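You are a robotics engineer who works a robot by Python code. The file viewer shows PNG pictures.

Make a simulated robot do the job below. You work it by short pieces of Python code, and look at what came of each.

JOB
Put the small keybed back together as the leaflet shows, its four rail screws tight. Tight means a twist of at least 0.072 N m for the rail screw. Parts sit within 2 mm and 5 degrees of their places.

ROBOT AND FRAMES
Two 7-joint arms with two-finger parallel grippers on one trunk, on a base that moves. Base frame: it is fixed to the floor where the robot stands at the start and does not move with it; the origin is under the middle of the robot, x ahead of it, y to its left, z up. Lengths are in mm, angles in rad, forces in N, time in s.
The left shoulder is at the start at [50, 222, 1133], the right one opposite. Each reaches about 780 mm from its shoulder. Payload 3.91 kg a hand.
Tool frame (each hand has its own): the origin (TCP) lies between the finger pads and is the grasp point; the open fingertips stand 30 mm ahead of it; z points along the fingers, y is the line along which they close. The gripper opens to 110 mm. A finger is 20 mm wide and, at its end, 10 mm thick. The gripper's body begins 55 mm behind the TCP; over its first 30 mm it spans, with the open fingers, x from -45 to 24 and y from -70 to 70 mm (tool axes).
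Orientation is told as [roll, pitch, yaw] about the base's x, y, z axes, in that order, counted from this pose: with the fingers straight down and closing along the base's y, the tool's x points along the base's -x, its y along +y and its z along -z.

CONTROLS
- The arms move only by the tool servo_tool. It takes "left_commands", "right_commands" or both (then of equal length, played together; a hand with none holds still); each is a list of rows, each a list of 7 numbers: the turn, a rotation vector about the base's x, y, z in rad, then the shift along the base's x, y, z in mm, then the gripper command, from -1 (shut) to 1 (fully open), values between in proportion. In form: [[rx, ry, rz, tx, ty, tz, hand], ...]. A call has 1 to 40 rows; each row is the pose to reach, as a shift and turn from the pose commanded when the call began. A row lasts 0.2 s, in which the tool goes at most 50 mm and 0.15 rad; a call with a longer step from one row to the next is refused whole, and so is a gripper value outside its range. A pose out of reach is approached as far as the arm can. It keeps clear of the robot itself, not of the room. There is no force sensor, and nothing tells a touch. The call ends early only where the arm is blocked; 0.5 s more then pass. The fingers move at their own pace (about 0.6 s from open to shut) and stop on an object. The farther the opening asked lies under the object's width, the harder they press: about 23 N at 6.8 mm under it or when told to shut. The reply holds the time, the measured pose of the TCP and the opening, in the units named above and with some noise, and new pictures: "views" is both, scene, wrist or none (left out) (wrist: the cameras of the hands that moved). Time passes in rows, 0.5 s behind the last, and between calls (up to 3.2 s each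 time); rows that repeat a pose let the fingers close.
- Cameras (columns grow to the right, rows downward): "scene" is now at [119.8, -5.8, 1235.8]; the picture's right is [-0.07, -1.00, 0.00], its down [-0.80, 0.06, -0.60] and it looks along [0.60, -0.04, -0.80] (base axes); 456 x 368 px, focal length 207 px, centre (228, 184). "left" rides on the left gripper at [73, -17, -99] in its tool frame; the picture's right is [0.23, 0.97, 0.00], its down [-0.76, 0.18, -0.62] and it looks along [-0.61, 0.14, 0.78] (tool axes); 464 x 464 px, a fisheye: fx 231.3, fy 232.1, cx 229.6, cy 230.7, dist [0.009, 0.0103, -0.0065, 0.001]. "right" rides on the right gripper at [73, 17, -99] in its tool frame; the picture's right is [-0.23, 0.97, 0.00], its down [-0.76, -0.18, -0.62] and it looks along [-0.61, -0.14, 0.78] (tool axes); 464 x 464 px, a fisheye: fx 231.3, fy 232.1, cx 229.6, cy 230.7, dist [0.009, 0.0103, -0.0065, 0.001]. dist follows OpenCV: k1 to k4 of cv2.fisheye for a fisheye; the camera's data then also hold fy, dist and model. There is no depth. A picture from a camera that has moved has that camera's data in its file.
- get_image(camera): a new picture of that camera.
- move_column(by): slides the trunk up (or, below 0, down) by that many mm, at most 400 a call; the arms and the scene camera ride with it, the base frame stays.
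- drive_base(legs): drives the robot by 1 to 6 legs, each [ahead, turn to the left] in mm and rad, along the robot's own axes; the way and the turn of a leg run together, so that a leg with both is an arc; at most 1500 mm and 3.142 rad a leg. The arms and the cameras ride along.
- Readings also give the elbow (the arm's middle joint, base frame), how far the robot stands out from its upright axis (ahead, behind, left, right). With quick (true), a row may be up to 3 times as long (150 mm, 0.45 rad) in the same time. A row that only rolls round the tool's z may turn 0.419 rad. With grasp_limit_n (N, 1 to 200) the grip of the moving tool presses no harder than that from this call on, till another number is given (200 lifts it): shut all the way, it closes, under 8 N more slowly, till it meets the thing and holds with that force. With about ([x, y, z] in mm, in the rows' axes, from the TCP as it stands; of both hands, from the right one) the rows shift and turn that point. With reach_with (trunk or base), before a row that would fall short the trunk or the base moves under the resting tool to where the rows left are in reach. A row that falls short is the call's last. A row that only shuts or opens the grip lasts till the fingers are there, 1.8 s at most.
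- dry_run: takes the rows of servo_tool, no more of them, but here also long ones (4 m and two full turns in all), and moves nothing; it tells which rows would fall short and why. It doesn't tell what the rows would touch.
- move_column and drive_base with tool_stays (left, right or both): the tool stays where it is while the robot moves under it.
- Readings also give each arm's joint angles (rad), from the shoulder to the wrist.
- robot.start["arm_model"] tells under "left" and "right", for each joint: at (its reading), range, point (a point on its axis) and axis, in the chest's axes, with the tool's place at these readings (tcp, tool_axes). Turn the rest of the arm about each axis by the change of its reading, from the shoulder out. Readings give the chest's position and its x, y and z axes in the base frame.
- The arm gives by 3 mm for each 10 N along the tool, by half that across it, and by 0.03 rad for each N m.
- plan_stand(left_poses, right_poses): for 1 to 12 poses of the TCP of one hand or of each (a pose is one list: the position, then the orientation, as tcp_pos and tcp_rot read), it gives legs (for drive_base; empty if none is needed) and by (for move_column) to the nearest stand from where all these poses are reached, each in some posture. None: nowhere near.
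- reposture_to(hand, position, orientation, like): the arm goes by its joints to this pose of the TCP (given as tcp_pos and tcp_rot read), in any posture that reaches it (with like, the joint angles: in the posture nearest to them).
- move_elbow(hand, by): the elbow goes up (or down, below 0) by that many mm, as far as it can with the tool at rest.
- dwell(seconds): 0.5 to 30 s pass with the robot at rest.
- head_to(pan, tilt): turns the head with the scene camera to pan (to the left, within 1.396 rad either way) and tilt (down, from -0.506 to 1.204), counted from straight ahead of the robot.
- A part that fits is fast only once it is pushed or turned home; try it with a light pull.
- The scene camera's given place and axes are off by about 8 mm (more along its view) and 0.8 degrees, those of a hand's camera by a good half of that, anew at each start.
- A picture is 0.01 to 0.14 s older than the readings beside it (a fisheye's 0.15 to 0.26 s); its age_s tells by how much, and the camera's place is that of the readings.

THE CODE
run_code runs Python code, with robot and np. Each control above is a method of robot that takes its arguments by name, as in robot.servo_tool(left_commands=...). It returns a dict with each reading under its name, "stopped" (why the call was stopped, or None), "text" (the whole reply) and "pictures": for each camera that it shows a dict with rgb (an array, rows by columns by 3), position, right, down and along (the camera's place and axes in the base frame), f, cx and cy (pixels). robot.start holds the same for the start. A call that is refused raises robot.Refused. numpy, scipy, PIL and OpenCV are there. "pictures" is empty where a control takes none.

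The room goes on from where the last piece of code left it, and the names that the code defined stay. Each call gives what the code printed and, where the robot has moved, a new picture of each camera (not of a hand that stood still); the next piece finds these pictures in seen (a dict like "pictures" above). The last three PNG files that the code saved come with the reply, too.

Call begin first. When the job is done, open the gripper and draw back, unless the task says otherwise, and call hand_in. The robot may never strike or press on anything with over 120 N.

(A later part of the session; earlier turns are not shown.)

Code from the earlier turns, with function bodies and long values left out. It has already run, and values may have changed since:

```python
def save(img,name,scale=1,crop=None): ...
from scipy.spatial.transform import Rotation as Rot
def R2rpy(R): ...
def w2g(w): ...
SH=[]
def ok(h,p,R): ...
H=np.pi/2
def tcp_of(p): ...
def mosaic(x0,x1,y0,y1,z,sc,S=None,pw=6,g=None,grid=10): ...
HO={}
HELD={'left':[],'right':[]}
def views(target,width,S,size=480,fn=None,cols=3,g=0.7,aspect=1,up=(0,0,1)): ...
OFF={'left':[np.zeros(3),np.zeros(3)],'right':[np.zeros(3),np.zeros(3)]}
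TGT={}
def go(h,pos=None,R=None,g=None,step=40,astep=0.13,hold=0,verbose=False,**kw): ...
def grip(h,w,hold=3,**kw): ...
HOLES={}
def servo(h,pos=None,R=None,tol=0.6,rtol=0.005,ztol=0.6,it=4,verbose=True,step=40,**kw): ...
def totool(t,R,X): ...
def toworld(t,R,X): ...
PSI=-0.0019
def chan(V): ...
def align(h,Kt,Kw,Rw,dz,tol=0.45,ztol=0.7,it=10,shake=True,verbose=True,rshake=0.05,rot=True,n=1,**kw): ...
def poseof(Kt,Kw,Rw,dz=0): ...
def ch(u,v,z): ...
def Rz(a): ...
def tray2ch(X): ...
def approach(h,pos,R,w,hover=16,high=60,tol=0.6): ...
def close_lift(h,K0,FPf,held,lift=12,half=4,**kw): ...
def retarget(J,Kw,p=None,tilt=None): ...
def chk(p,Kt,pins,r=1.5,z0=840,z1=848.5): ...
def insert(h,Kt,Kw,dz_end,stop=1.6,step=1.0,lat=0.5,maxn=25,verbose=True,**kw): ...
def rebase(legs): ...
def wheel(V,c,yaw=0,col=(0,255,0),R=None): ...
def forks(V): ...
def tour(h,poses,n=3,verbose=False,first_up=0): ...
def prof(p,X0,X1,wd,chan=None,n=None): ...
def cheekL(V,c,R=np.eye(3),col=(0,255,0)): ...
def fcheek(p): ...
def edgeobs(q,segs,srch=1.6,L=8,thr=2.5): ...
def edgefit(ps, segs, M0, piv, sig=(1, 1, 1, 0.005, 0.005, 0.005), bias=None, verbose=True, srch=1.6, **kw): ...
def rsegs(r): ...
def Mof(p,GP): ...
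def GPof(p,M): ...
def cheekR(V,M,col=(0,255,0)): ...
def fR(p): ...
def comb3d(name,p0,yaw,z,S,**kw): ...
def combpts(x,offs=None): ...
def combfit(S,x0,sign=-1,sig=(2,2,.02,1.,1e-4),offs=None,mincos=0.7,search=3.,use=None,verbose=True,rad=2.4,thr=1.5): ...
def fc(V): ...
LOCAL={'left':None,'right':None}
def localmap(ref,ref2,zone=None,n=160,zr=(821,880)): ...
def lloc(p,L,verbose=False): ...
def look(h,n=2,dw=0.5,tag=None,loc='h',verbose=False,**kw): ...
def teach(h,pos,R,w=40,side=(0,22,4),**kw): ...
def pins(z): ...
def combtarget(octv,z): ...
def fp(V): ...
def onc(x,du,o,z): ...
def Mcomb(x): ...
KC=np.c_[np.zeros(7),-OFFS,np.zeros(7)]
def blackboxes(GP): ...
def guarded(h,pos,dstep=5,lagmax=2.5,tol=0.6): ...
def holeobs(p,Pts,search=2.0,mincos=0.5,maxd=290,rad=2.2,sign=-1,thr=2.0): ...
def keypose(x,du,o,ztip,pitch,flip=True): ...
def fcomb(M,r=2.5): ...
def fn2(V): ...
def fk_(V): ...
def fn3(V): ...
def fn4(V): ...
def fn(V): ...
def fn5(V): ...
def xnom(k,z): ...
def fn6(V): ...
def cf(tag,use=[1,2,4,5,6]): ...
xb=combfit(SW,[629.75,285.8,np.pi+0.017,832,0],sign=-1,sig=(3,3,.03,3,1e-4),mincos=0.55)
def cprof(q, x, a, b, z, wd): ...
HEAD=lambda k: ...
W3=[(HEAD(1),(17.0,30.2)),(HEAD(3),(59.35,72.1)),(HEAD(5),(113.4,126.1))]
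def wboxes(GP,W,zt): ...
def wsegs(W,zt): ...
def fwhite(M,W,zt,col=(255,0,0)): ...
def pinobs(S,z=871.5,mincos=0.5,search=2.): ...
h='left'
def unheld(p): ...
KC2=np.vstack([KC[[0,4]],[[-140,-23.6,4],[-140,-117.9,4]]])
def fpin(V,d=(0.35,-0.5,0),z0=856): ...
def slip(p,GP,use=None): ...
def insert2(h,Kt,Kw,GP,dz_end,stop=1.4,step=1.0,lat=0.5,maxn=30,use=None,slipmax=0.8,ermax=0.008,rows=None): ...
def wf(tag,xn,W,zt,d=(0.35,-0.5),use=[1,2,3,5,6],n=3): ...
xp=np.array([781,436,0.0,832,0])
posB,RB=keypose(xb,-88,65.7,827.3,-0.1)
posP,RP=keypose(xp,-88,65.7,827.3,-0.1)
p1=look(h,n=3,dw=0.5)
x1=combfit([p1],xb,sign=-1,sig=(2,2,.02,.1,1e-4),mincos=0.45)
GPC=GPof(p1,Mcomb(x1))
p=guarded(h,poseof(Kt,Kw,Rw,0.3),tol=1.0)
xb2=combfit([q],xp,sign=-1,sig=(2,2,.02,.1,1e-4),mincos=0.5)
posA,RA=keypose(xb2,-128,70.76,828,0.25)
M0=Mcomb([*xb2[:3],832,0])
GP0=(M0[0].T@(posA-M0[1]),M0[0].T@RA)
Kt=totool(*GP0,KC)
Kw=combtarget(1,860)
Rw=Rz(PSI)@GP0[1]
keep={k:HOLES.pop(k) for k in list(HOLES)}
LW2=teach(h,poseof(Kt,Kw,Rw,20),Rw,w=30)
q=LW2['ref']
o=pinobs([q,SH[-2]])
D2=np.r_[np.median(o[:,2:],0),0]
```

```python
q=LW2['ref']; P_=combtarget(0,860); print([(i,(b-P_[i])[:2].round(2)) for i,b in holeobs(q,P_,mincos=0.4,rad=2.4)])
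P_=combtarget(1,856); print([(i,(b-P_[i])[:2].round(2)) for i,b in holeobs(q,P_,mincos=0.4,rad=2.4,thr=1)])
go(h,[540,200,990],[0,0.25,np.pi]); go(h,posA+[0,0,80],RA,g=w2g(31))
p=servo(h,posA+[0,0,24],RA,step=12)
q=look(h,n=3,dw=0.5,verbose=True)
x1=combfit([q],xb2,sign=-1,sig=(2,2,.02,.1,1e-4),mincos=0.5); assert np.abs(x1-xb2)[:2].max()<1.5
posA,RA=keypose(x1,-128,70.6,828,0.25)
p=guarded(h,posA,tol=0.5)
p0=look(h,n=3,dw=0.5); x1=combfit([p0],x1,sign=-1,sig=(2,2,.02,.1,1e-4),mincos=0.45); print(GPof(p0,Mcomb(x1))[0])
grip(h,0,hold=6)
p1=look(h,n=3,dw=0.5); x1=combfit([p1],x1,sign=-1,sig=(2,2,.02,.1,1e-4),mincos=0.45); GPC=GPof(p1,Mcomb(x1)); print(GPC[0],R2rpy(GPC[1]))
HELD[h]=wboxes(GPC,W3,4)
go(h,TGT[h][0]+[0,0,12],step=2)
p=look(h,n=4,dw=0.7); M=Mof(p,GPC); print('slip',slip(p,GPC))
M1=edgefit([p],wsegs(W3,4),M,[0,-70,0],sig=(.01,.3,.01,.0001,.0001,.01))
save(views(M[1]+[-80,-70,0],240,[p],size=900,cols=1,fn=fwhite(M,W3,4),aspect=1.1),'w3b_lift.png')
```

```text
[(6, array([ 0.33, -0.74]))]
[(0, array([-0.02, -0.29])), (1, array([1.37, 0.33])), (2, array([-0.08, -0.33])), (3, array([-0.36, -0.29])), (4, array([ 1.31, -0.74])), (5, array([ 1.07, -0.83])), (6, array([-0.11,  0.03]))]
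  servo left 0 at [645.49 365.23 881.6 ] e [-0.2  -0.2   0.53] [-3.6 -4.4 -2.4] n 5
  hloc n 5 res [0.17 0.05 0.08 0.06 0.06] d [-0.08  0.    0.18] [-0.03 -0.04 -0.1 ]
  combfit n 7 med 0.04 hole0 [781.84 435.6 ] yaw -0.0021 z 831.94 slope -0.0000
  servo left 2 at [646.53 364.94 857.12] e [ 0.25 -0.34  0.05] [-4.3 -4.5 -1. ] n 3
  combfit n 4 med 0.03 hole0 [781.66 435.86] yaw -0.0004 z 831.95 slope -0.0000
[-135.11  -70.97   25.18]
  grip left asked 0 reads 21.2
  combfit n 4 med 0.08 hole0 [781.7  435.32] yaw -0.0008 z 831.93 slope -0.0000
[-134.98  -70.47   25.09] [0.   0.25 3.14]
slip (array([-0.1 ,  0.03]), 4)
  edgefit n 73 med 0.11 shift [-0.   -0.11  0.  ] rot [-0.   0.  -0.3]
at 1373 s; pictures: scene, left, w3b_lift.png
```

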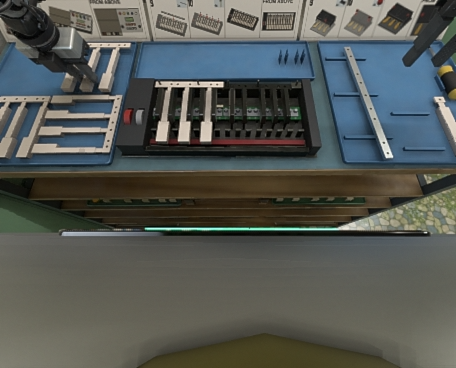

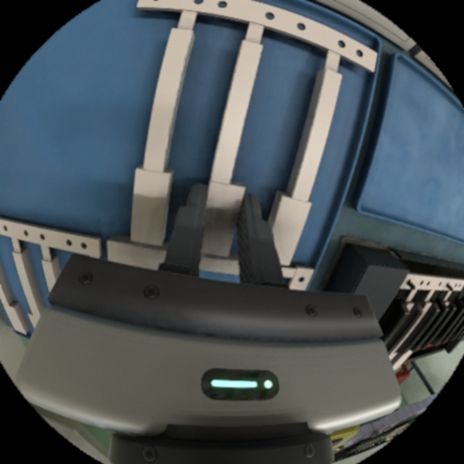

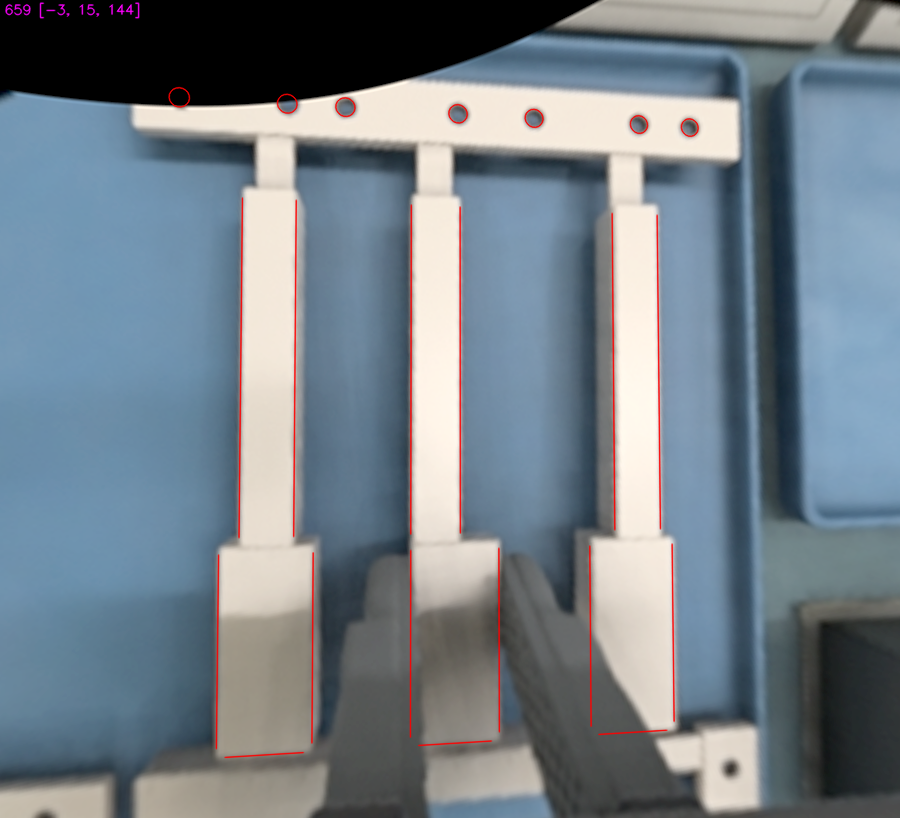

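```python
D=np.array([0.42,-0.5,0]); Rw=Rz(PSI)@GPC[1]
Kt=totool(*GPC,KC2); Kw=KC2@Rz(PSI).T+combtarget(1,860)[0]+D
go(h,TGT[h][0]+[0,0,70],step=12)
go(h,poseof(Kt,Kw,Rw,58),Rw,step=25,hold=1)
LOCAL[h]=LW2
go(h,poseof(Kt,Kw,Rw,27),Rw,step=8)
p=align(h,Kt,Kw,Rw,27,tol=0.5,ztol=0.9,it=14)
assert np.linalg.norm(p['e'][:,:2],axis=1).max()<0.8
p=insert2(h,Kt,Kw,GPC,7,use=[4,5,6],lat=0.6)
M=Mof(p,GPC)
save(views(ch(-20,-60,870),230,[p],size=1300,cols=1,fn=lambda V:(fpin(V,(0.42,-0.1,0)),fwhite(M,W3,4)(V)),aspect=2.5),'w3b_ins1.png')
```

```text
align 0 mean [-0.02 -0.01 -1.67] lat 0.17 latr 0.17 zspread 0.68 er [-0.6  4.3  1.8] n (None, 68, 0.15)
  align 1 mean [ 0.12 -0.96  0.69] lat 1.11 latr 0.17 zspread 0.58 er [-0.6  3.6  1.8] n (None, 65, 0.17)
  align 2 mean [0.1  0.03 0.42] lat 0.25 latr 0.18 zspread 0.67 er [-0.5  4.3  1.9] n (None, 68, 0.15)
  ins [ 0.1   0.03 26.27] lat 0.25 lag 0.52 er [-0.1  3.7  1.9] slip [ 0.01 -0.02] 3 (None, 70, 0.15)
  ins [ 0.16  0.07 26.32] lat 0.31 lag 1.56 er [-0.2  3.7  2.1] slip [ 0.   -0.02] 3 (None, 69, 0.18)
  resistance
at 1385 s; pictures: scene, left, w3b_ins1.png
```

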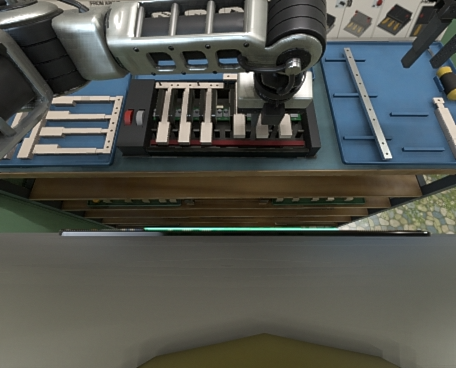

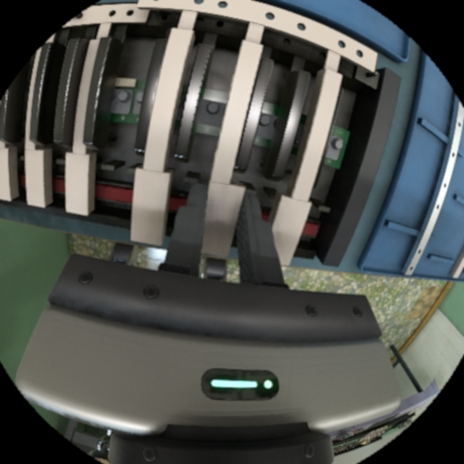

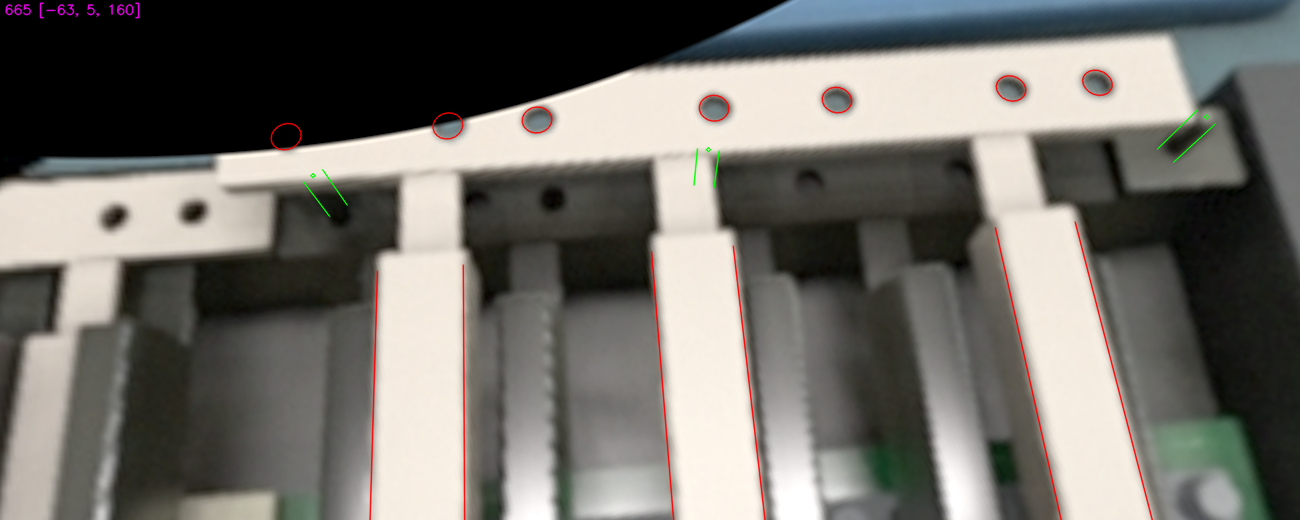

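```python
OFF[h][0][2]-=0.5
p=insert2(h,Kt,Kw,GPC,7,use=[4,5,6],lat=0.6,stop=1.7)
M=Mof(p,GPC)
save(views(ch(-20,-60,870),230,[p],size=1300,cols=1,fn=lambda V:(fpin(V,(0.42,-0.1,0)),fwhite(M,W3,4)(V)),aspect=2.5),'w3b_ins1.png')
```

```text
ins [ 0.1   1.07 24.12] lat 1.22 lag 0.39 er [-0.6  3.9  2.1] slip [-0.01 -0.01] 3 (None, 66, 0.19)
  ins [ 0.09  0.1  22.94] lat 0.27 lag 0.17 er [-0.4  3.5  1.8] slip [-0.02  0.  ] 3 (None, 65, 0.18)
  ins [ 0.09  0.05 21.75] lat 0.24 lag 0.03 er [-0.1  4.3  2. ] slip [-0.02  0.  ] 3 (None, 65, 0.17)
  ins [ 0.03  0.07 20.63] lat 0.22 lag -0.16 er [-0.2  3.2  1.8] slip [ 0.02 -0.01] 3 (None, 65, 0.18)
  ins [ 0.06  0.09 20.7 ] lat 0.25 lag 0.90 er [-0.2  3.1  1.9] slip [ 0.   -0.02] 3 (None, 64, 0.2)
  ins [ 0.08  0.06 19.5 ] lat 0.23 lag 0.75 er [-0.4  3.8  1.8] slip [ 0.04 -0.03] 3 (None, 65, 0.17)
  ins [ 0.09  0.11 18.28] lat 0.27 lag 0.53 er [-0.5  3.9  1.7] slip [ 0.07 -0.06] 3 (None, 66, 0.19)
  ins [ 0.19  0.71 17.65] lat 0.87 lag 0.88 er [-0.3  3.6  1.8] slip [ 0.07 -0.08] 3 (None, 66, 0.17)
  ins [ 0.18  0.56 16.54] lat 0.70 lag 0.76 er [-0.4  3.4  1.5] slip [ 0.08 -0.12] 3 (None, 66, 0.2)
  ins [ 0.17 -0.37 15.34] lat 0.57 lag 0.56 er [-0.7  3.3  1.9] slip [ 0.08 -0.14] 3 (None, 65, 0.2)
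  ins [ 0.17 -0.36 15.38] lat 0.57 lag 1.60 er [-0.7  3.2  1.8] slip [ 0.08 -0.14] 3 (None, 65, 0.2)
  ins [ 0.3  -0.16 14.1 ] lat 0.64 lag 1.20 er [-0.1  1.5  3.3] slip [ 0.08 -0.15] 3 (None, 62, 0.2)
  ins [ 0.14 -0.01 13.03] lat 0.41 lag 1.27 er [0.  3.7 3.2] slip [ 0.1  -0.16] 3 (None, 64, 0.19)
  ins [ 0.16 -0.02 11.6 ] lat 0.35 lag 0.86 er [-0.4  3.9  2.3] slip [ 0.09 -0.17] 3 (None, 63, 0.2)
  ins [ 0.18  0.04 10.49] lat 0.35 lag 0.76 er [-0.9  4.   2.4] slip [ 0.08 -0.17] 3 (None, 62, 0.18)
  ins [ 0.15 -0.03  9.34] lat 0.32 lag 0.57 er [-0.1  3.6  2. ] slip [ 0.08 -0.16] 3 (None, 60, 0.2)
  ins [0.14 0.03 8.13] lat 0.28 lag 0.40 er [-0.5  4.1  1.8] slip [ 0.09 -0.17] 3 (None, 60, 0.2)
  ins [0.15 0.03 8.15] lat 0.28 lag 1.43 er [-0.6  4.2  1.8] slip [ 0.08 -0.18] 3 (None, 60, 0.22)
  ins [0.14 0.07 7.  ] lat 0.28 lag 1.24 er [-0.7  3.5  1.8] slip [ 0.09 -0.18] 3 (None, 59, 0.24)
  reached
at 1404 s; pictures: scene, left, w3b_ins1.png
```

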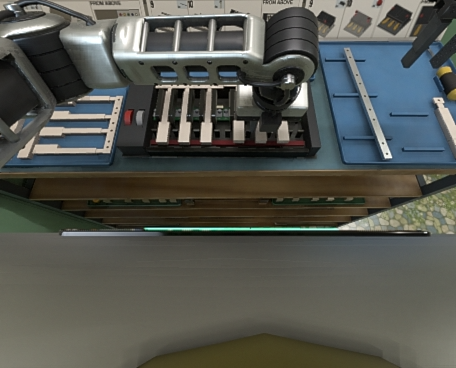

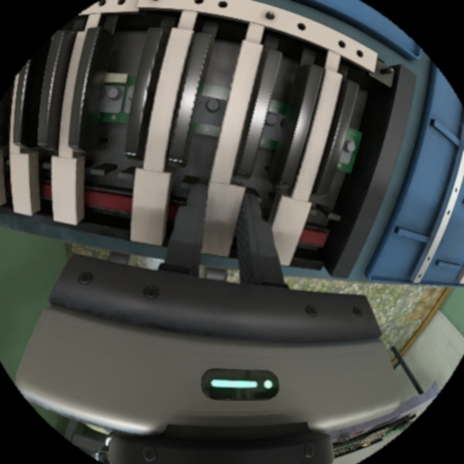

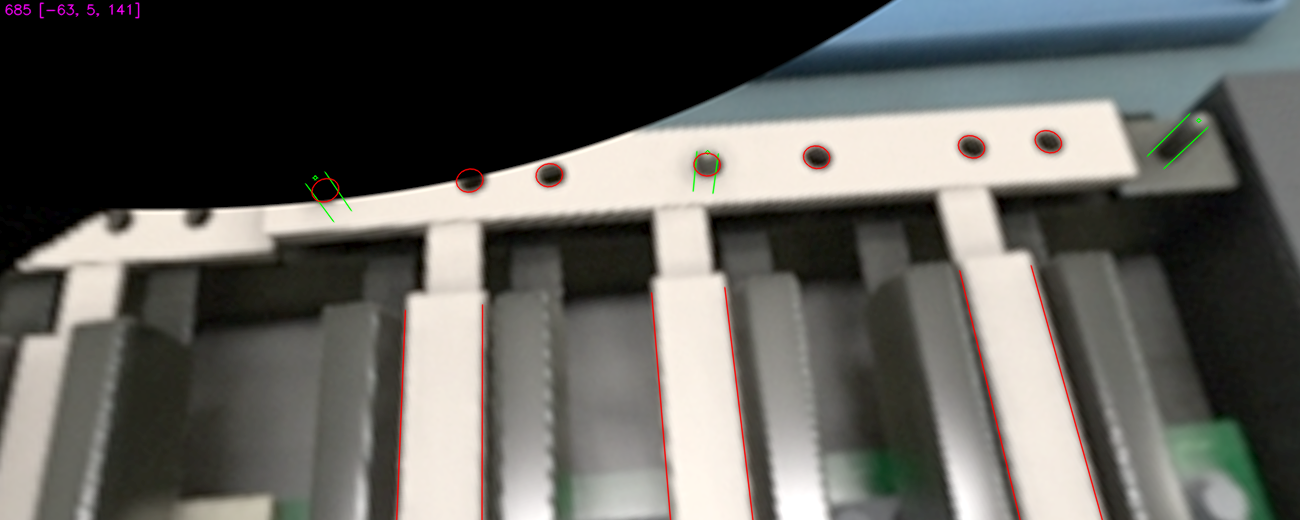

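```python
p=insert2(h,Kt,Kw,GPC,0,use=[4,5,6],lat=0.7,stop=2.0,slipmax=0.5)
print(p['e'].round(2)); M=Mof(p,GPC)
save(views(ch(-20,-60,860),230,[p],size=1300,cols=1,fn=lambda V:(fpin(V,(0.42,-0.1,0),860),fwhite(M,W3,4)(V)),aspect=2.5),'w3b_ins2.png')
```

```text
ins [-0.38  0.1   5.65] lat 0.53 lag 0.92 er [-1.1  3.9  1.7] slip [ 0.   -0.02] 3 (None, 57, 0.25)
  ins [-0.33  0.07  4.48] lat 0.47 lag 0.75 er [-0.6  4.1  1.6] slip [ 0.   -0.02] 3 (None, 56, 0.28)
  ins [-0.34  0.08  3.33] lat 0.47 lag 0.57 er [-0.7  3.5  1.4] slip [-0.01 -0.03] 3 (None, 56, 0.24)
  ins [-0.12 -0.01  2.54] lat 0.39 lag 0.78 er [-0.2  3.6  3.3] slip [-0.01 -0.03] 3 (None, 58, 0.22)
  ins [ 0.02 -0.    1.5 ] lat 0.27 lag 0.75 er [-0.1  3.8  2.7] slip [-0.02 -0.02] 3 (None, 60, 0.28)
  ins [0.05 0.07 0.61] lat 0.26 lag 0.69 er [0.2 1.4 2.3] slip [-0.01  0.  ] 3 (None, 58, 0.24)
  ins [0.04 0.06 0.58] lat 0.25 lag 1.68 er [0.2 1.5 2.3] slip [-0.01 -0.02] 3 (None, 58, 0.25)
  ins [ 0.15 -0.24  0.16] lat 0.84 lag 1.99 er [-0.3 -2.7  6.1] slip [ 0.05 -0.01] 3 (None, 55, 0.23)
  reached
[[-0.21  0.19  0.33]
 [ 0.37  0.19  0.36]
 [-0.07 -0.67 -0.03]
 [ 0.51 -0.67 -0.  ]]
at 1412 s; pictures: scene, left, w3b_ins2.png
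```

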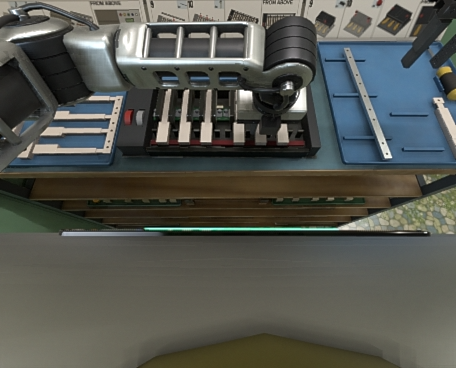

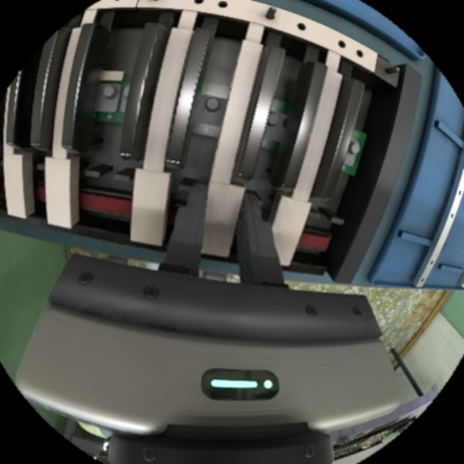

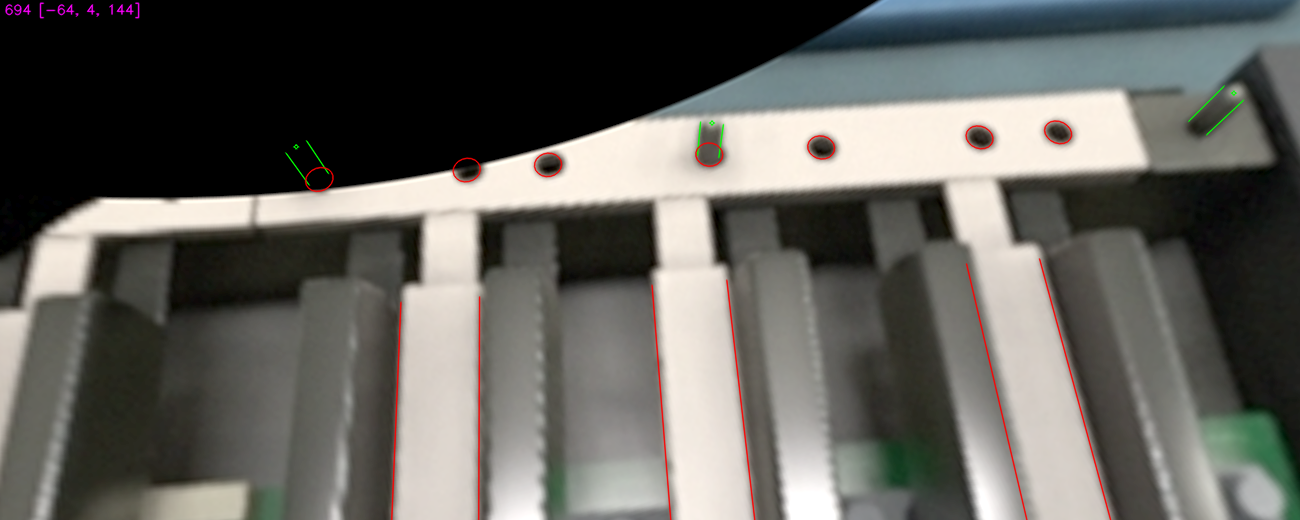

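```python
go(h,TGT[h][0]+[0,0,1.5],step=1)
xn=xnom(1,860); dd=(0.42,-0.1); us=[1,2,4,5,6]
wf('held',xn,W3,4,dd,us)
grip(h,21.3,hold=6); wf('eased',xn,W3,4,dd,us)
grip(h,25,hold=6); wf('open',xn,W3,4,dd,us); HELD[h]=[]
grip(h,30,hold=4)
go(h,TGT[h][0]+[0,0,20],step=3); q=wf('lifted',xn,W3,4,dd,us)
save(views(ch(-70,-60,862),280,[q],size=1100,cols=1,fn=lambda V:(fpin(V,(.42,-.1,0),z0=860),fwhite(Mcomb(np.array(xn)+[.42,-.1,0,0,0]),W3,4)(V)),aspect=1.25),'w3b_rel.png')
```

```text
held hand [ 0.19 -0.38  0.77] hole0 [ 0.28 -0.57] yaw 0.0027 heads dy -0.70 edge yaw 0.0027 w 21.2 (None, 58, 0.27)
  grip left asked 21.3 reads 22.5
eased hand [ 0.25 -0.44  0.74] hole0 [ 0.25 -0.52] yaw 0.0029 heads dy -0.80 edge yaw 0.0037 w 22.5 (None, 56, 0.25)
  grip left asked 25 reads 25.3
open hand [ 0.26 -0.43  0.74] hole0 [ 0.21 -0.51] yaw 0.0031 heads dy -0.74 edge yaw 0.0031 w 25.3 (None, 57, 0.25)
  grip left asked 30 reads 30.2
lifted hand [-0.39 -0.17  0.48] hole0 [ 0.03 -0.43] yaw 0.0032 heads dy -0.72 edge yaw 0.0020 w 30.2 (None, 70, 0.14)
at 1421 s; pictures: scene, left, w3b_rel.png
```

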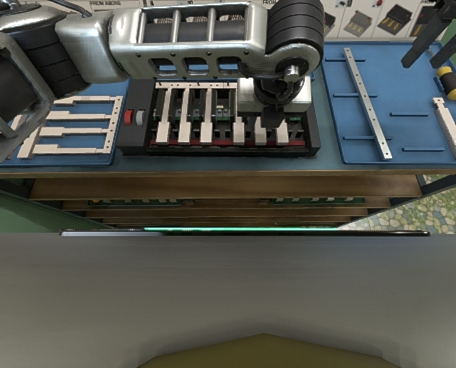

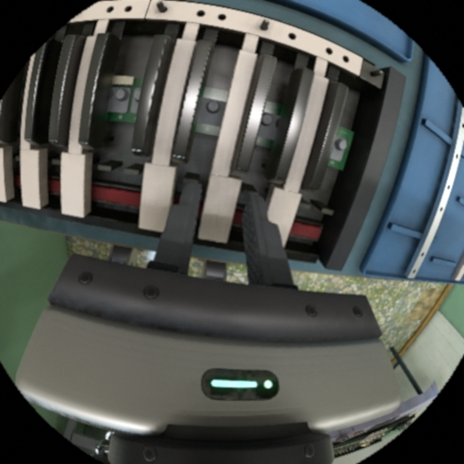

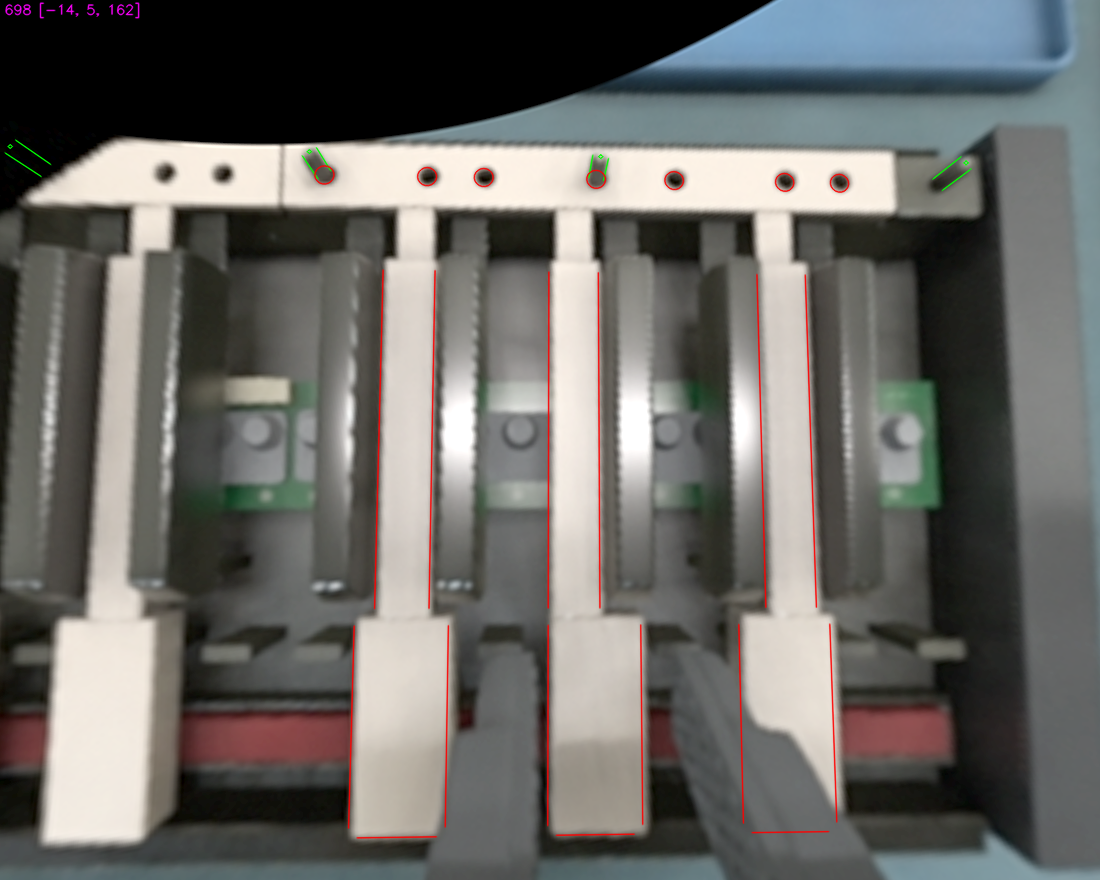

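```python
LOCAL[h]=None; go(h,TGT[h][0]+[0,0,80],step=15); go(h,[520,300,990],[0,0,np.pi])
SW4=[]
for pos_,rp in [([450,345,925],[0,0,np.pi]),([440,520,925],[0,0,np.pi]),([490,520,915],[0,0.1,np.pi])]:
    SW4+=tour(h,[(pos_,rp)],n=3,verbose=True)
x4a=combfit(SW4,[*HO['w4a'][0][:2],0.0145,836,0],sign=-1,sig=(3,3,.03,.3,1e-4),mincos=0.55)
x4b=combfit(SW4,[*HO['w4b'][0][:2],-H+0.015,836,0],sign=-1,sig=(3,3,.03,.3,1e-4),mincos=0.55)
def pp(l): return [(float(a),b) for a,b in l]
for x,qs in((x4a,SW4[1:]),(x4b,SW4[:1])):
    for q in qs:
        c=Mcomb(x)[0].T@(q['position']-Mcomb(x)[1]); print('cam u,o,z',c*[1,-1,1])
        print(' heads',pp(cprof(q,x,(-125,-15),(-125,157),836,12)))
        print(' tails',pp(cprof(q,x,(-70,-15),(-70,157),836,16)))
        print(' len G',pp(cprof(q,x,(15,92),(-175,92),836,5)),pp(cprof(q,x,(15,103),(-175,103),836,3)))
save(mosaic(420,615,265,630,836,3.5,S=SW4,g=0.9),'w4.png')
```

```text
hloc n 7 res [0.02 0.06 0.05 0.04 0.08 0.13 0.06] d [-0.16  0.09  0.17] [-0.07 -0.06  0.01]
  hloc n 1 res [0.03] d [-0.09  0.02 -0.13] [-0.06 -0.03 -0.01]
  hloc n 7 res [0.13 0.18 0.14 0.04 0.05 0.17 0.11] d [0.28 0.15 0.08] [ 0.16 -0.26  0.26]
  combfit n 8 med 0.05 hole0 [594.1  607.14] yaw 0.0160 z 835.82 slope -0.0000
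  combfit n 7 med 0.04 hole0 [597.36 281.88] yaw -1.5557 z 835.91 slope -0.0000
cam u,o,z [-78.39  71.97 192.23]
 heads [(-12.1, 56), (-11.6, 55), (11.1, -44), (35.6, 61), (58.5, -50), (82.8, 61), (105.7, -49), (130.1, 57), (152.8, -51)]
 tails [(-11.8, 67), (1.7, -44), (45.1, 74), (58.5, -52), (86.4, 67), (98.8, -64), (140.5, 64), (152.9, -61)]
 len G [(-9.6, 113), (-165.4, -43)] [(-5.5, 161), (-8.9, -72), (-114.3, 55), (-165.5, -40)]
cam u,o,z [-37.72  70.83 189.43]
 heads [(-12.1, 42), (11.0, -28), (35.6, 33), (53.7, -25), (82.5, 46), (105.5, -42), (112.9, -19), (131.1, 24), (134.1, 17), (153.0, -50)]
 tails [(-11.5, 59), (1.8, -41), (45.2, 65), (58.6, -48), (86.4, 61), (98.9, -53), (140.5, 56), (153.0, -51)]
 len G [(8.4, 66), (2.2, -66), (-2.2, 66), (-25.5, 13), (-165.5, -34)] [(8.4, 65), (-8.6, -91), (-10.7, 22), (-114.2, 44), (-165.0, -28), (-165.8, -33)]
cam u,o,z [-79.78  67.31 191.23]
 heads [(12.7, 53), (15.8, 17), (35.9, 73), (58.8, -84), (60.6, 17), (83.1, 65), (105.9, -59), (130.4, 56), (153.3, -40)]
 tails [(0.0, 40), (6.7, 19), (45.4, 77), (58.5, -84), (86.6, 66), (98.9, -62), (140.5, 49), (153.1, -38)]
 len G [(11.9, 17), (8.3, 58), (2.1, -50), (-2.2, 54), (-9.4, 14), (-165.1, -69), (-167.4, 20), (-172.6, 45)] [(12.0, 14), (8.3, 57), (-8.7, -64), (-114.0, 53), (-165.2, -66), (-167.7, 14), (-172.8, 45)]
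at 1429 s; pictures: scene, left, w4.png
```

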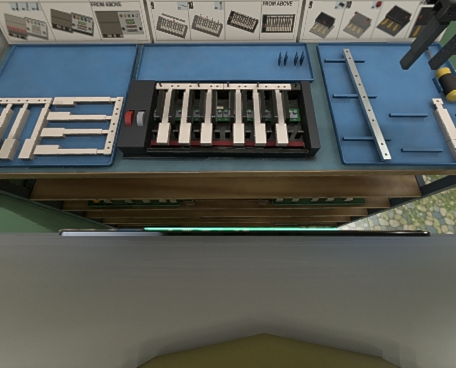

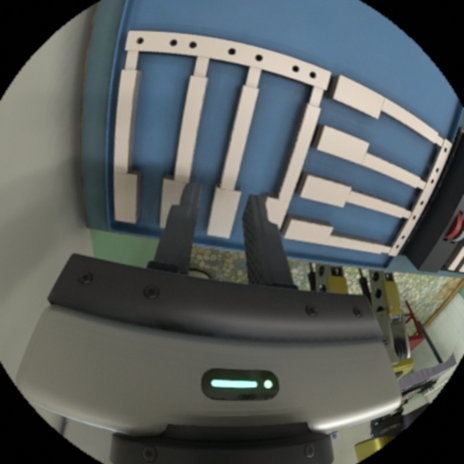

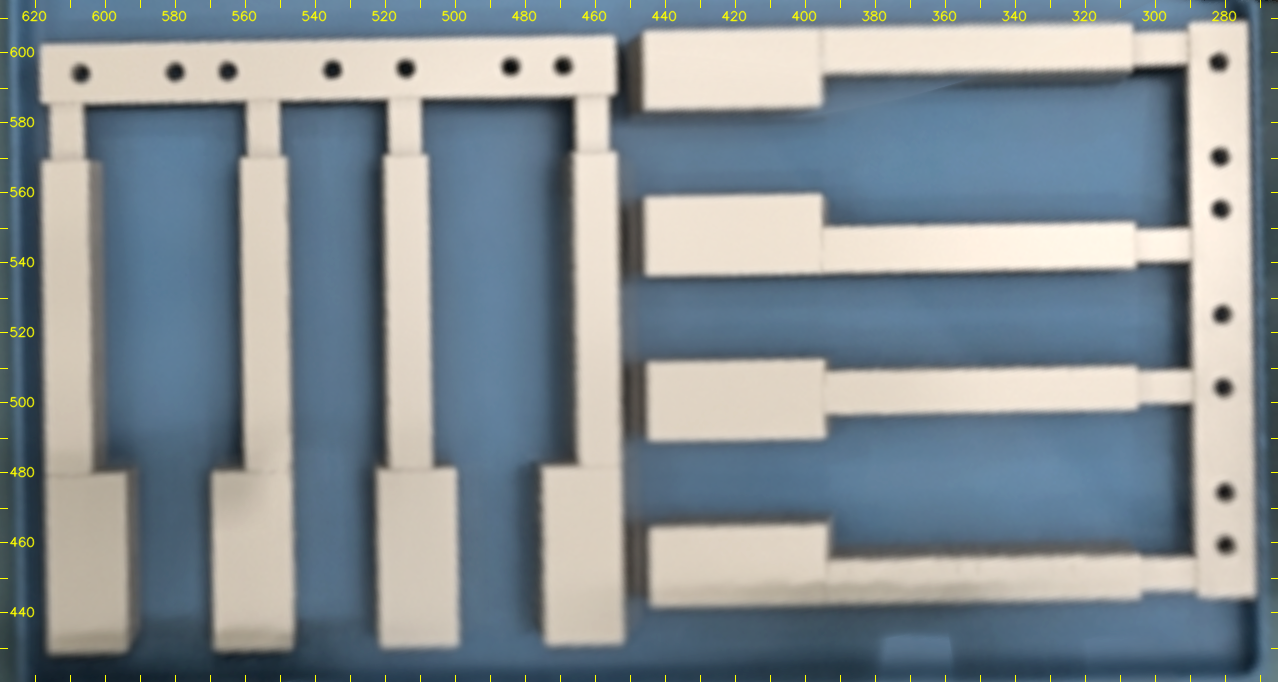

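```python
W4=[(HEAD(0),(-11.4,1.9)),(HEAD(2),(45.3,58.57)),(HEAD(4),(86.5,98.9)),(HEAD(6),(140.5,152.9))]
def wsegs(W,zt):
    s=[]
    for hd,t in W:
        s+=[([-116,-o,zt],[-163,-o,zt]) for o in hd]+[([-27,-o,zt],[-112,-o,zt]) for o in t]+[([-165.2,-hd[0]-2,zt],[-165.2,-hd[1]+2,zt])]
    return [(np.array(a,float),np.array(b,float)) for a,b in s]
GO=4*23.586
posA,RA=keypose(x4a,-124,GO,831.5,0.0); M0=Mcomb([*x4a[:3],836,0]); GP0=(M0[0].T@(posA-M0[1]),M0[0].T@RA); print(posA,ok(h,posA,RA),GP0[0])
def Ry(a): return Rot.from_rotvec([0,a,0]).as_matrix()
KG=np.array([-124,-GO,0.]); KC4=np.vstack([KC[[0,4]],[[-140,0,0],[-140,-141.5,0]]])
def tilted(Mseat,pt):  # comb pitched about the grasp line, spine down
    R=Mseat[0]@Ry(pt); return R,Mseat[1]+Mseat[0]@KG-R@KG
Ms=tilted(Mcomb(xnom(0,864)),0.035); Kt=totool(*GP0,KC4); Kw=KC4@Ms[0].T+Ms[1]; Rw=Ms[0]@GP0[1]; print(R2rpy(Rw),Kw)
keep={k:HOLES.pop(k) for k in list(HOLES)}; HOLES['w4b']=keep['w4b']
go(h,[500,300,990],Rw)
LW3=teach(h,poseof(Kt,Kw,Rw,20),Rw,w=30)
HOLES.update(keep)
q=LW3['ref']; print(pinobs([q,SH[-2]],mincos=0.4).round(2))
xn=xnom(0,860)
for S in([q],[SH[-2]],[q,SH[-2]]):
    M3=edgefit(S,wsegs(W3,4),Mcomb(xn),[-90,-70,0],sig=(1,1,.3,.0003,.0003,.01))
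save(views(ch(-80,96,865),240,[q],size=1100,cols=1,fn=lambda V:(fpin(V,z0=860),fwhite(M3,W3,4)(V)),aspect=1.2),'w4_teach.png')
```

```text
[471.62 510.83 861.5 ] (True, 'every row is in reach') [-124.    -94.34   25.5 ]
[ 0.   -0.03  3.14] [[620.25 173.07 859.66]
 [620.07  80.   859.66]
 [480.33 173.34 864.56]
 [480.06  31.84 864.56]]
  hloc n 5 res [0.04 0.03 0.07 0.06 0.07] d [0.21 0.29 0.18] [ 0.16 -0.17  0.03]
  hloc n 4 res [0.08 0.06 0.07 0.08] d [ 0.09 -0.08 -0.19] [0.05 0.04 0.07]
  local map 96 z [838.04 856.53 862.78 866.41 871.87]
[]
  edgefit n 81 med 0.15 shift [ 0.84 -0.51  0.32] rot [-0.  -0.   2.1]
  edgefit n 73 med 0.22 shift [ 0.75 -1.12  0.57] rot [-0.  -0.   2.6]
  edgefit n 148 med 0.25 shift [ 0.38 -0.71  0.08] rot [ 0.  -0.  -2.3]
at 1437 s; pictures: scene, left, w4_teach.png
```

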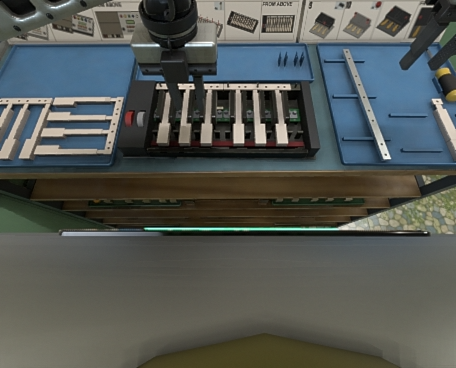

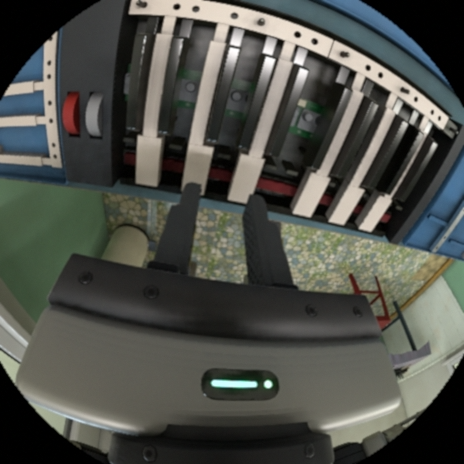

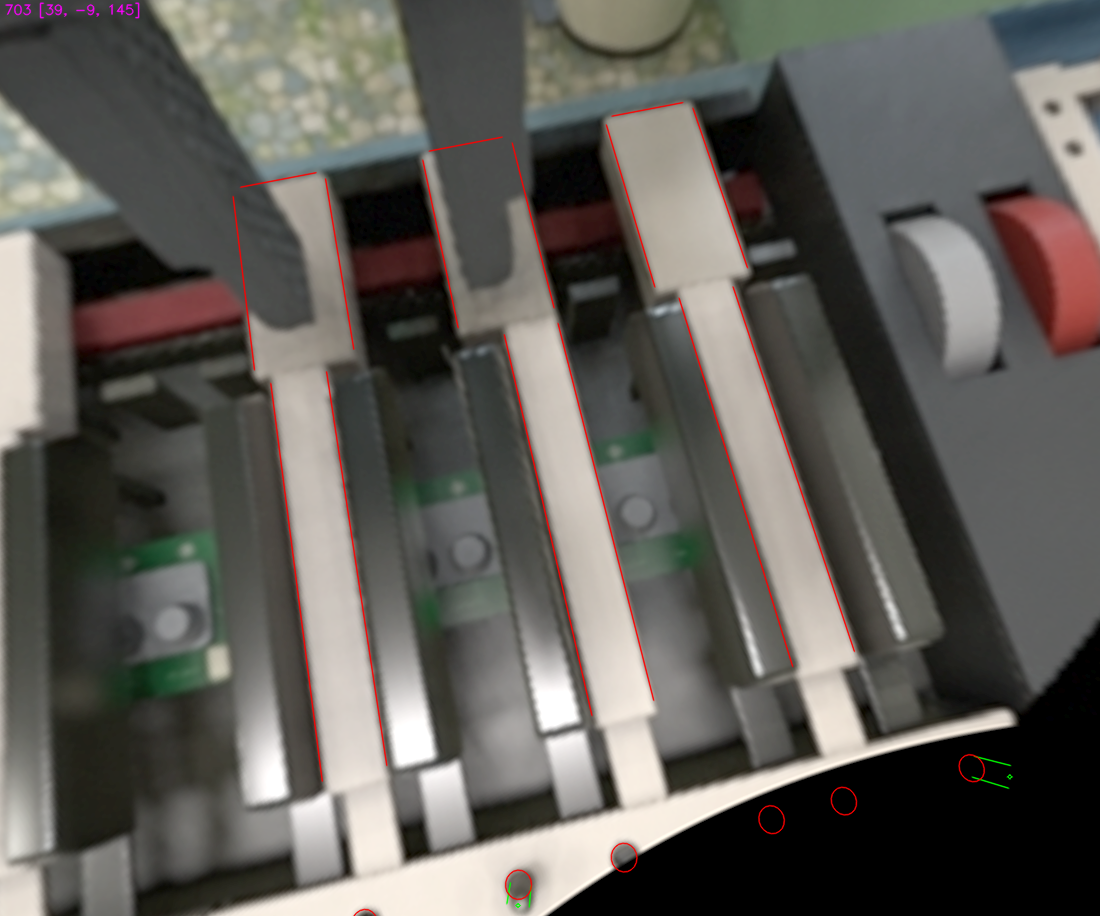

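```python
def csegs(W,zt,co,tails=(),front=True,near=True):
    s=[]
    def edge(u0,u1,o,left):
        far=(o<co+4) if left else (o>co-4)
        if far: s.append(([u0,-o,zt],[u1,-o,zt]))
        elif near and abs(o-co)>20: s.append(([u0,-o,zt-12],[u1,-o,zt-12]))
    for k,(hd,t) in enumerate(W):
        edge(-118,-162,hd[0],True); edge(-118,-162,hd[1],False)
        if (k,0) in tails or tails=='all': edge(-28,-112,t[0],True)
        if (k,1) in tails or tails=='all': edge(-28,-112,t[1],False)
        if front: s.append(([-165.2,-hd[0]-2,zt],[-165.2,-hd[1]+2,zt]))
    return [(np.array(a,float),np.array(b,float)) for a,b in s]
def eres(q,segs,M):
    out={}
    for key,c,nn,o,u in edgeobs(unheld(q),[(M[0]@a+M[1],M[0]@b+M[1]) for a,b in segs],srch=1.5):
        ax=1 if abs(u[0])>abs(u[1]) else 0
        out.setdefault(key[0],[]).append(o*nn[ax]/max(nn[ax]**2,0.3))
    for k,v in out.items(): print('   seg',segs[k][0].round(1),'->',segs[k][1][:2].round(1),np.round(v,2))
def camo(q,M): return -(M[0].T@(q['position']-M[1]))[1]
Mn=Mcomb(xn); sg=csegs(W3,4,camo(q,Mn),tails=[(1,0)]); eres(q,sg,Mn)
P_=combtarget(0,860); print([(i,(b-P_[i])[:2].round(2)) for i,b in holeobs(SH[-2],P_,mincos=0.3,rad=2.4)])
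P_=combtarget(1,860); print([(i,(b-P_[i])[:2].round(2)) for i,b in holeobs(q,P_,mincos=0.3,rad=2.4)])
eres(q,[(np.array([-8.65,-a,0]),np.array([-8.65,-b,0])) for a,b in((45,58),(74,112),(128,150))]+[(np.array([-8.65,-a,-4.]),np.array([-8.65,-b,-4])) for a,b in((45,58),(86,100),(140,150))]+[(np.array([-24.5,-t[0]-1,4]),np.array([-24.5,-t[1]+1,4])) for hd,t in W3],Mn)
```

```text
seg [-118.   -12.2    4. ] -> [-162.   -12.2] [ 0.01  0.22 -0.02  0.41  0.08]
   seg [-118.  -35.   -8.] -> [-162.  -35.] [-1.06 -1.02 -0.68 -0.89 -1.18]
   seg [-165.2  -14.2    4. ] -> [-165.2  -33. ] [0.53 0.66]
   seg [-118.   -59.4    4. ] -> [-162.   -59.4] [-0.   -0.17]
   seg [-28.  -59.4   4. ] -> [-112.   -59.4] [-1.03 -0.86 -0.86 -0.86 -0.77 -0.89 -0.67 -0.57 -0.53 -0.46]
   seg [-118.  -106.5   -8. ] -> [-162.  -106.5] [-0.11 -0.13 -0.16 -0.04  0.08]
[(3, array([ 0.42, -1.17])), (4, array([ 0.58, -1.29])), (5, array([ 0.45, -1.24])), (6, array([ 0.5 , -1.26]))]
[(0, array([ 1.01, -0.74])), (1, array([ 0.98, -0.23])), (2, array([ 1.02, -0.19])), (3, array([ 1.14, -0.51]))]
   seg [ -8.6 -45.    0. ] -> [ -8.6 -58. ] [0.33]
   seg [ -8.6 -74.    0. ] -> [  -8.6 -112. ] [0.56 0.39 0.45 0.62]
   seg [  -8.6 -128.     0. ] -> [  -8.6 -150. ] [0.68 0.39]
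   seg [ -8.6 -45.   -4. ] -> [ -8.6 -58. ] [1.19]
   seg [ -8.6 -86.   -4. ] -> [  -8.6 -100. ] [1.27]
   seg [  -8.6 -140.    -4. ] -> [  -8.6 -150. ] [1.28]
   seg [-24.5 -18.    4. ] -> [-24.5 -29.2] [0.39]
   seg [-24.5 -60.4   4. ] -> [-24.5 -71.1] [0.19]
   seg [ -24.5 -114.4    4. ] -> [ -24.5 -125.1] [0.24]
at 1437 s; pictures: none, as the robot has not moved
```

```python
go(h,[500,300,990],[0,0,np.pi]); go(h,posA+[0,0,70],RA,g=w2g(30))
p=servo(h,posA+[0,0,20],RA,step=12,rtol=0.004,it=6)
q=look(h,n=3,dw=0.5,verbose=True)
x1=combfit([q],x4a,sign=-1,sig=(2,2,.02,.1,1e-4),mincos=0.4); assert np.abs(x1-x4a)[:2].max()<1.5
p=guarded(h,posA,tol=0.5)
p0=look(h,n=4,dw=0.5,verbose=True); M0=Mcomb([*x4a[:3],836,0]); print(GPof(p0,M0)[0],R2rpy(GPof(p0,M0)[1]))
sg4=csegs(W4,0,camo(p0,M0),tails='all'); eres(p0,sg4,M0)
save(views(onc(x4a,-90,70,836),240,[p0],size=1000,cols=1,fn=fwhite(M0,W4,0),aspect=1.2),'w4a_down.png')
```

```text
servo left 1 at [471.79 511.05 881.34] e [ 0.17  0.23 -0.16] [-1.1 -3.4  3. ] n 4
  hloc n 4 res [0.12 0.15 0.08 0.05] d [0.18 0.05 0.24] [ 0.07 -0.11  0.17]
  combfit n 3 med 0.05 hole0 [593.86 607.19] yaw 0.0172 z 835.82 slope -0.0000
  servo left 2 at [471.43 511.29 861.61] e [-0.2   0.46  0.11] [-1.4 -3.4  1.6] n 2
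  hloc n 2 res [0.07 0.05] d [-0.02  0.42 -0.36] [ 0.01 -0.08 -0.13]
[-124.2   -93.85   25.62] [ 0.    0.   -3.14]
Traceback (most recent call last):
  File "code149", line 7, in <module>
    sg4=csegs(W4,0,camo(p0,M0),tails='all'); eres(p0,sg4,M0)
  File "code148", line 9, in csegs
    if (k,0) in tails or tails=='all': edge(-28,-112,t[0],True)
       ^^^^^^^^^^^^^^
TypeError: 'in <string>' requires string as left operand, not tuple
at 1450 s; pictures: scene, left
```

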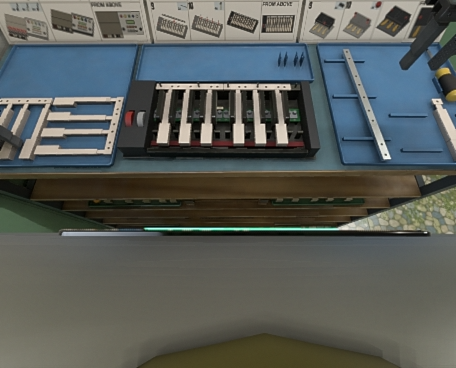

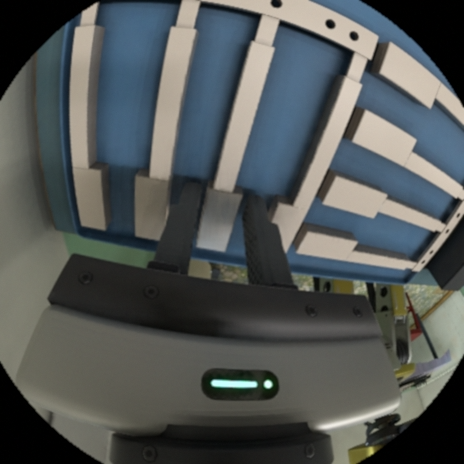

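```python
ALLT=[(k,s) for k in range(4) for s in(0,1)]
sg4=csegs(W4,0,camo(p0,M0),tails=ALLT)
sgx=[(np.array([-8.65,-a,0]),np.array([-8.65,-b,0])) for a,b in((62,84),(102,138))]
grip(h,0,hold=6)
p1=look(h,n=4,dw=0.5); x1=combfit([p1],x4a,sign=-1,sig=(.5,.5,.003,.05,1e-4),mincos=0.4)
M1=edgefit([p1],sg4,Mcomb([*x1[:3],836,0]),[0,-120,0],sig=(.1,.3,.01,.0001,.0001,.01)); GPC=GPof(p1,M1); print(GPC[0],R2rpy(GPC[1]))
eres(p1,sg4,M1)
HELD[h]=wboxes(GPC,W4,0); HOLES.pop('w4a')
go(h,TGT[h][0]+[0,0,8],step=2)
p=look(h,n=4,dw=0.7); M=Mof(p,GPC); print('slip',slip(p,GPC))
robot.dwell(seconds=4); p=look(h,n=4,dw=0.7); M=Mof(p,GPC); print('slip',slip(p,GPC))
save(views(M[1]+[-90,-70,0],240,[p],size=1000,cols=1,fn=fwhite(M,W4,0),aspect=1.2),'w4a_lift.png')
```

```text
grip left asked 0 reads 21.8
  combfit n 2 med 0.01 hole0 [594.05 607.15] yaw 0.0157 z 835.82 slope -0.0000
  edgefit n 75 med 0.38 shift [-0.    0.19  0.  ] rot [ 0.   0.  -2.8]
[-124.23  -94.25   25.57] [ 0.    0.   -3.14]
   seg [-118.    11.4    0. ] -> [-162.    11.4] [0.58 0.54 0.63 0.6  0.64]
   seg [-118.   -11.4  -12. ] -> [-162.   -11.4] [0.36 0.73 1.26 0.33 0.7 ]
   seg [-28.   11.4   0. ] -> [-112.    11.4] [0.59 0.55 0.48 0.61 0.53 0.59 0.4  0.56 0.49]
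   seg [-28.   -1.9 -12. ] -> [-112.    -1.9] [0.22 0.16 0.22 0.23 0.11 0.2  0.14 0.09 0.11 0.12]
   seg [-165.2    9.4    0. ] -> [-165.2   -9.4] [-1.54 -1.48]
   seg [-118.   -35.8    0. ] -> [-162.   -35.8] [-0.02 -0.2  -0.25 -0.17 -0.09]
   seg [-28.  -45.3   0. ] -> [-112.   -45.3] [ 0.1   0.04  0.07  0.02 -0.02 -0.07 -0.04 -0.03  0.05  0.06]
   seg [-165.2  -37.8    0. ] -> [-165.2  -56.6] [-1.44]
   seg [-118.  -105.7    0. ] -> [-162.  -105.7] [-0.3]
   seg [-28.  -98.9   0. ] -> [-112.   -98.9] [-0.23 -0.29 -0.29 -0.29 -0.34 -0.43 -0.44 -0.38 -0.48 -0.51]
   seg [-165.2  -84.9    0. ] -> [-165.2 -103.7] [-1.12]
   seg [-118.  -130.1  -12. ] -> [-162.  -130.1] [-1.05]
   seg [-118.  -152.9    0. ] -> [-162.  -152.9] [-0.82 -0.75 -0.77]
   seg [ -28.  -140.5  -12. ] -> [-112.  -140.5] [-1.63]
   seg [ -28.  -152.9    0. ] -> [-112.  -152.9] [-0.5  -0.67 -0.72 -0.73 -0.62 -0.66 -0.74 -0.78 -0.86 -0.76]
slip (array([-0.05, -0.03]), 2)
slip (array([-0.04,  0.  ]), 2)
at 1459 s; pictures: scene, left, w4a_lift.png
```

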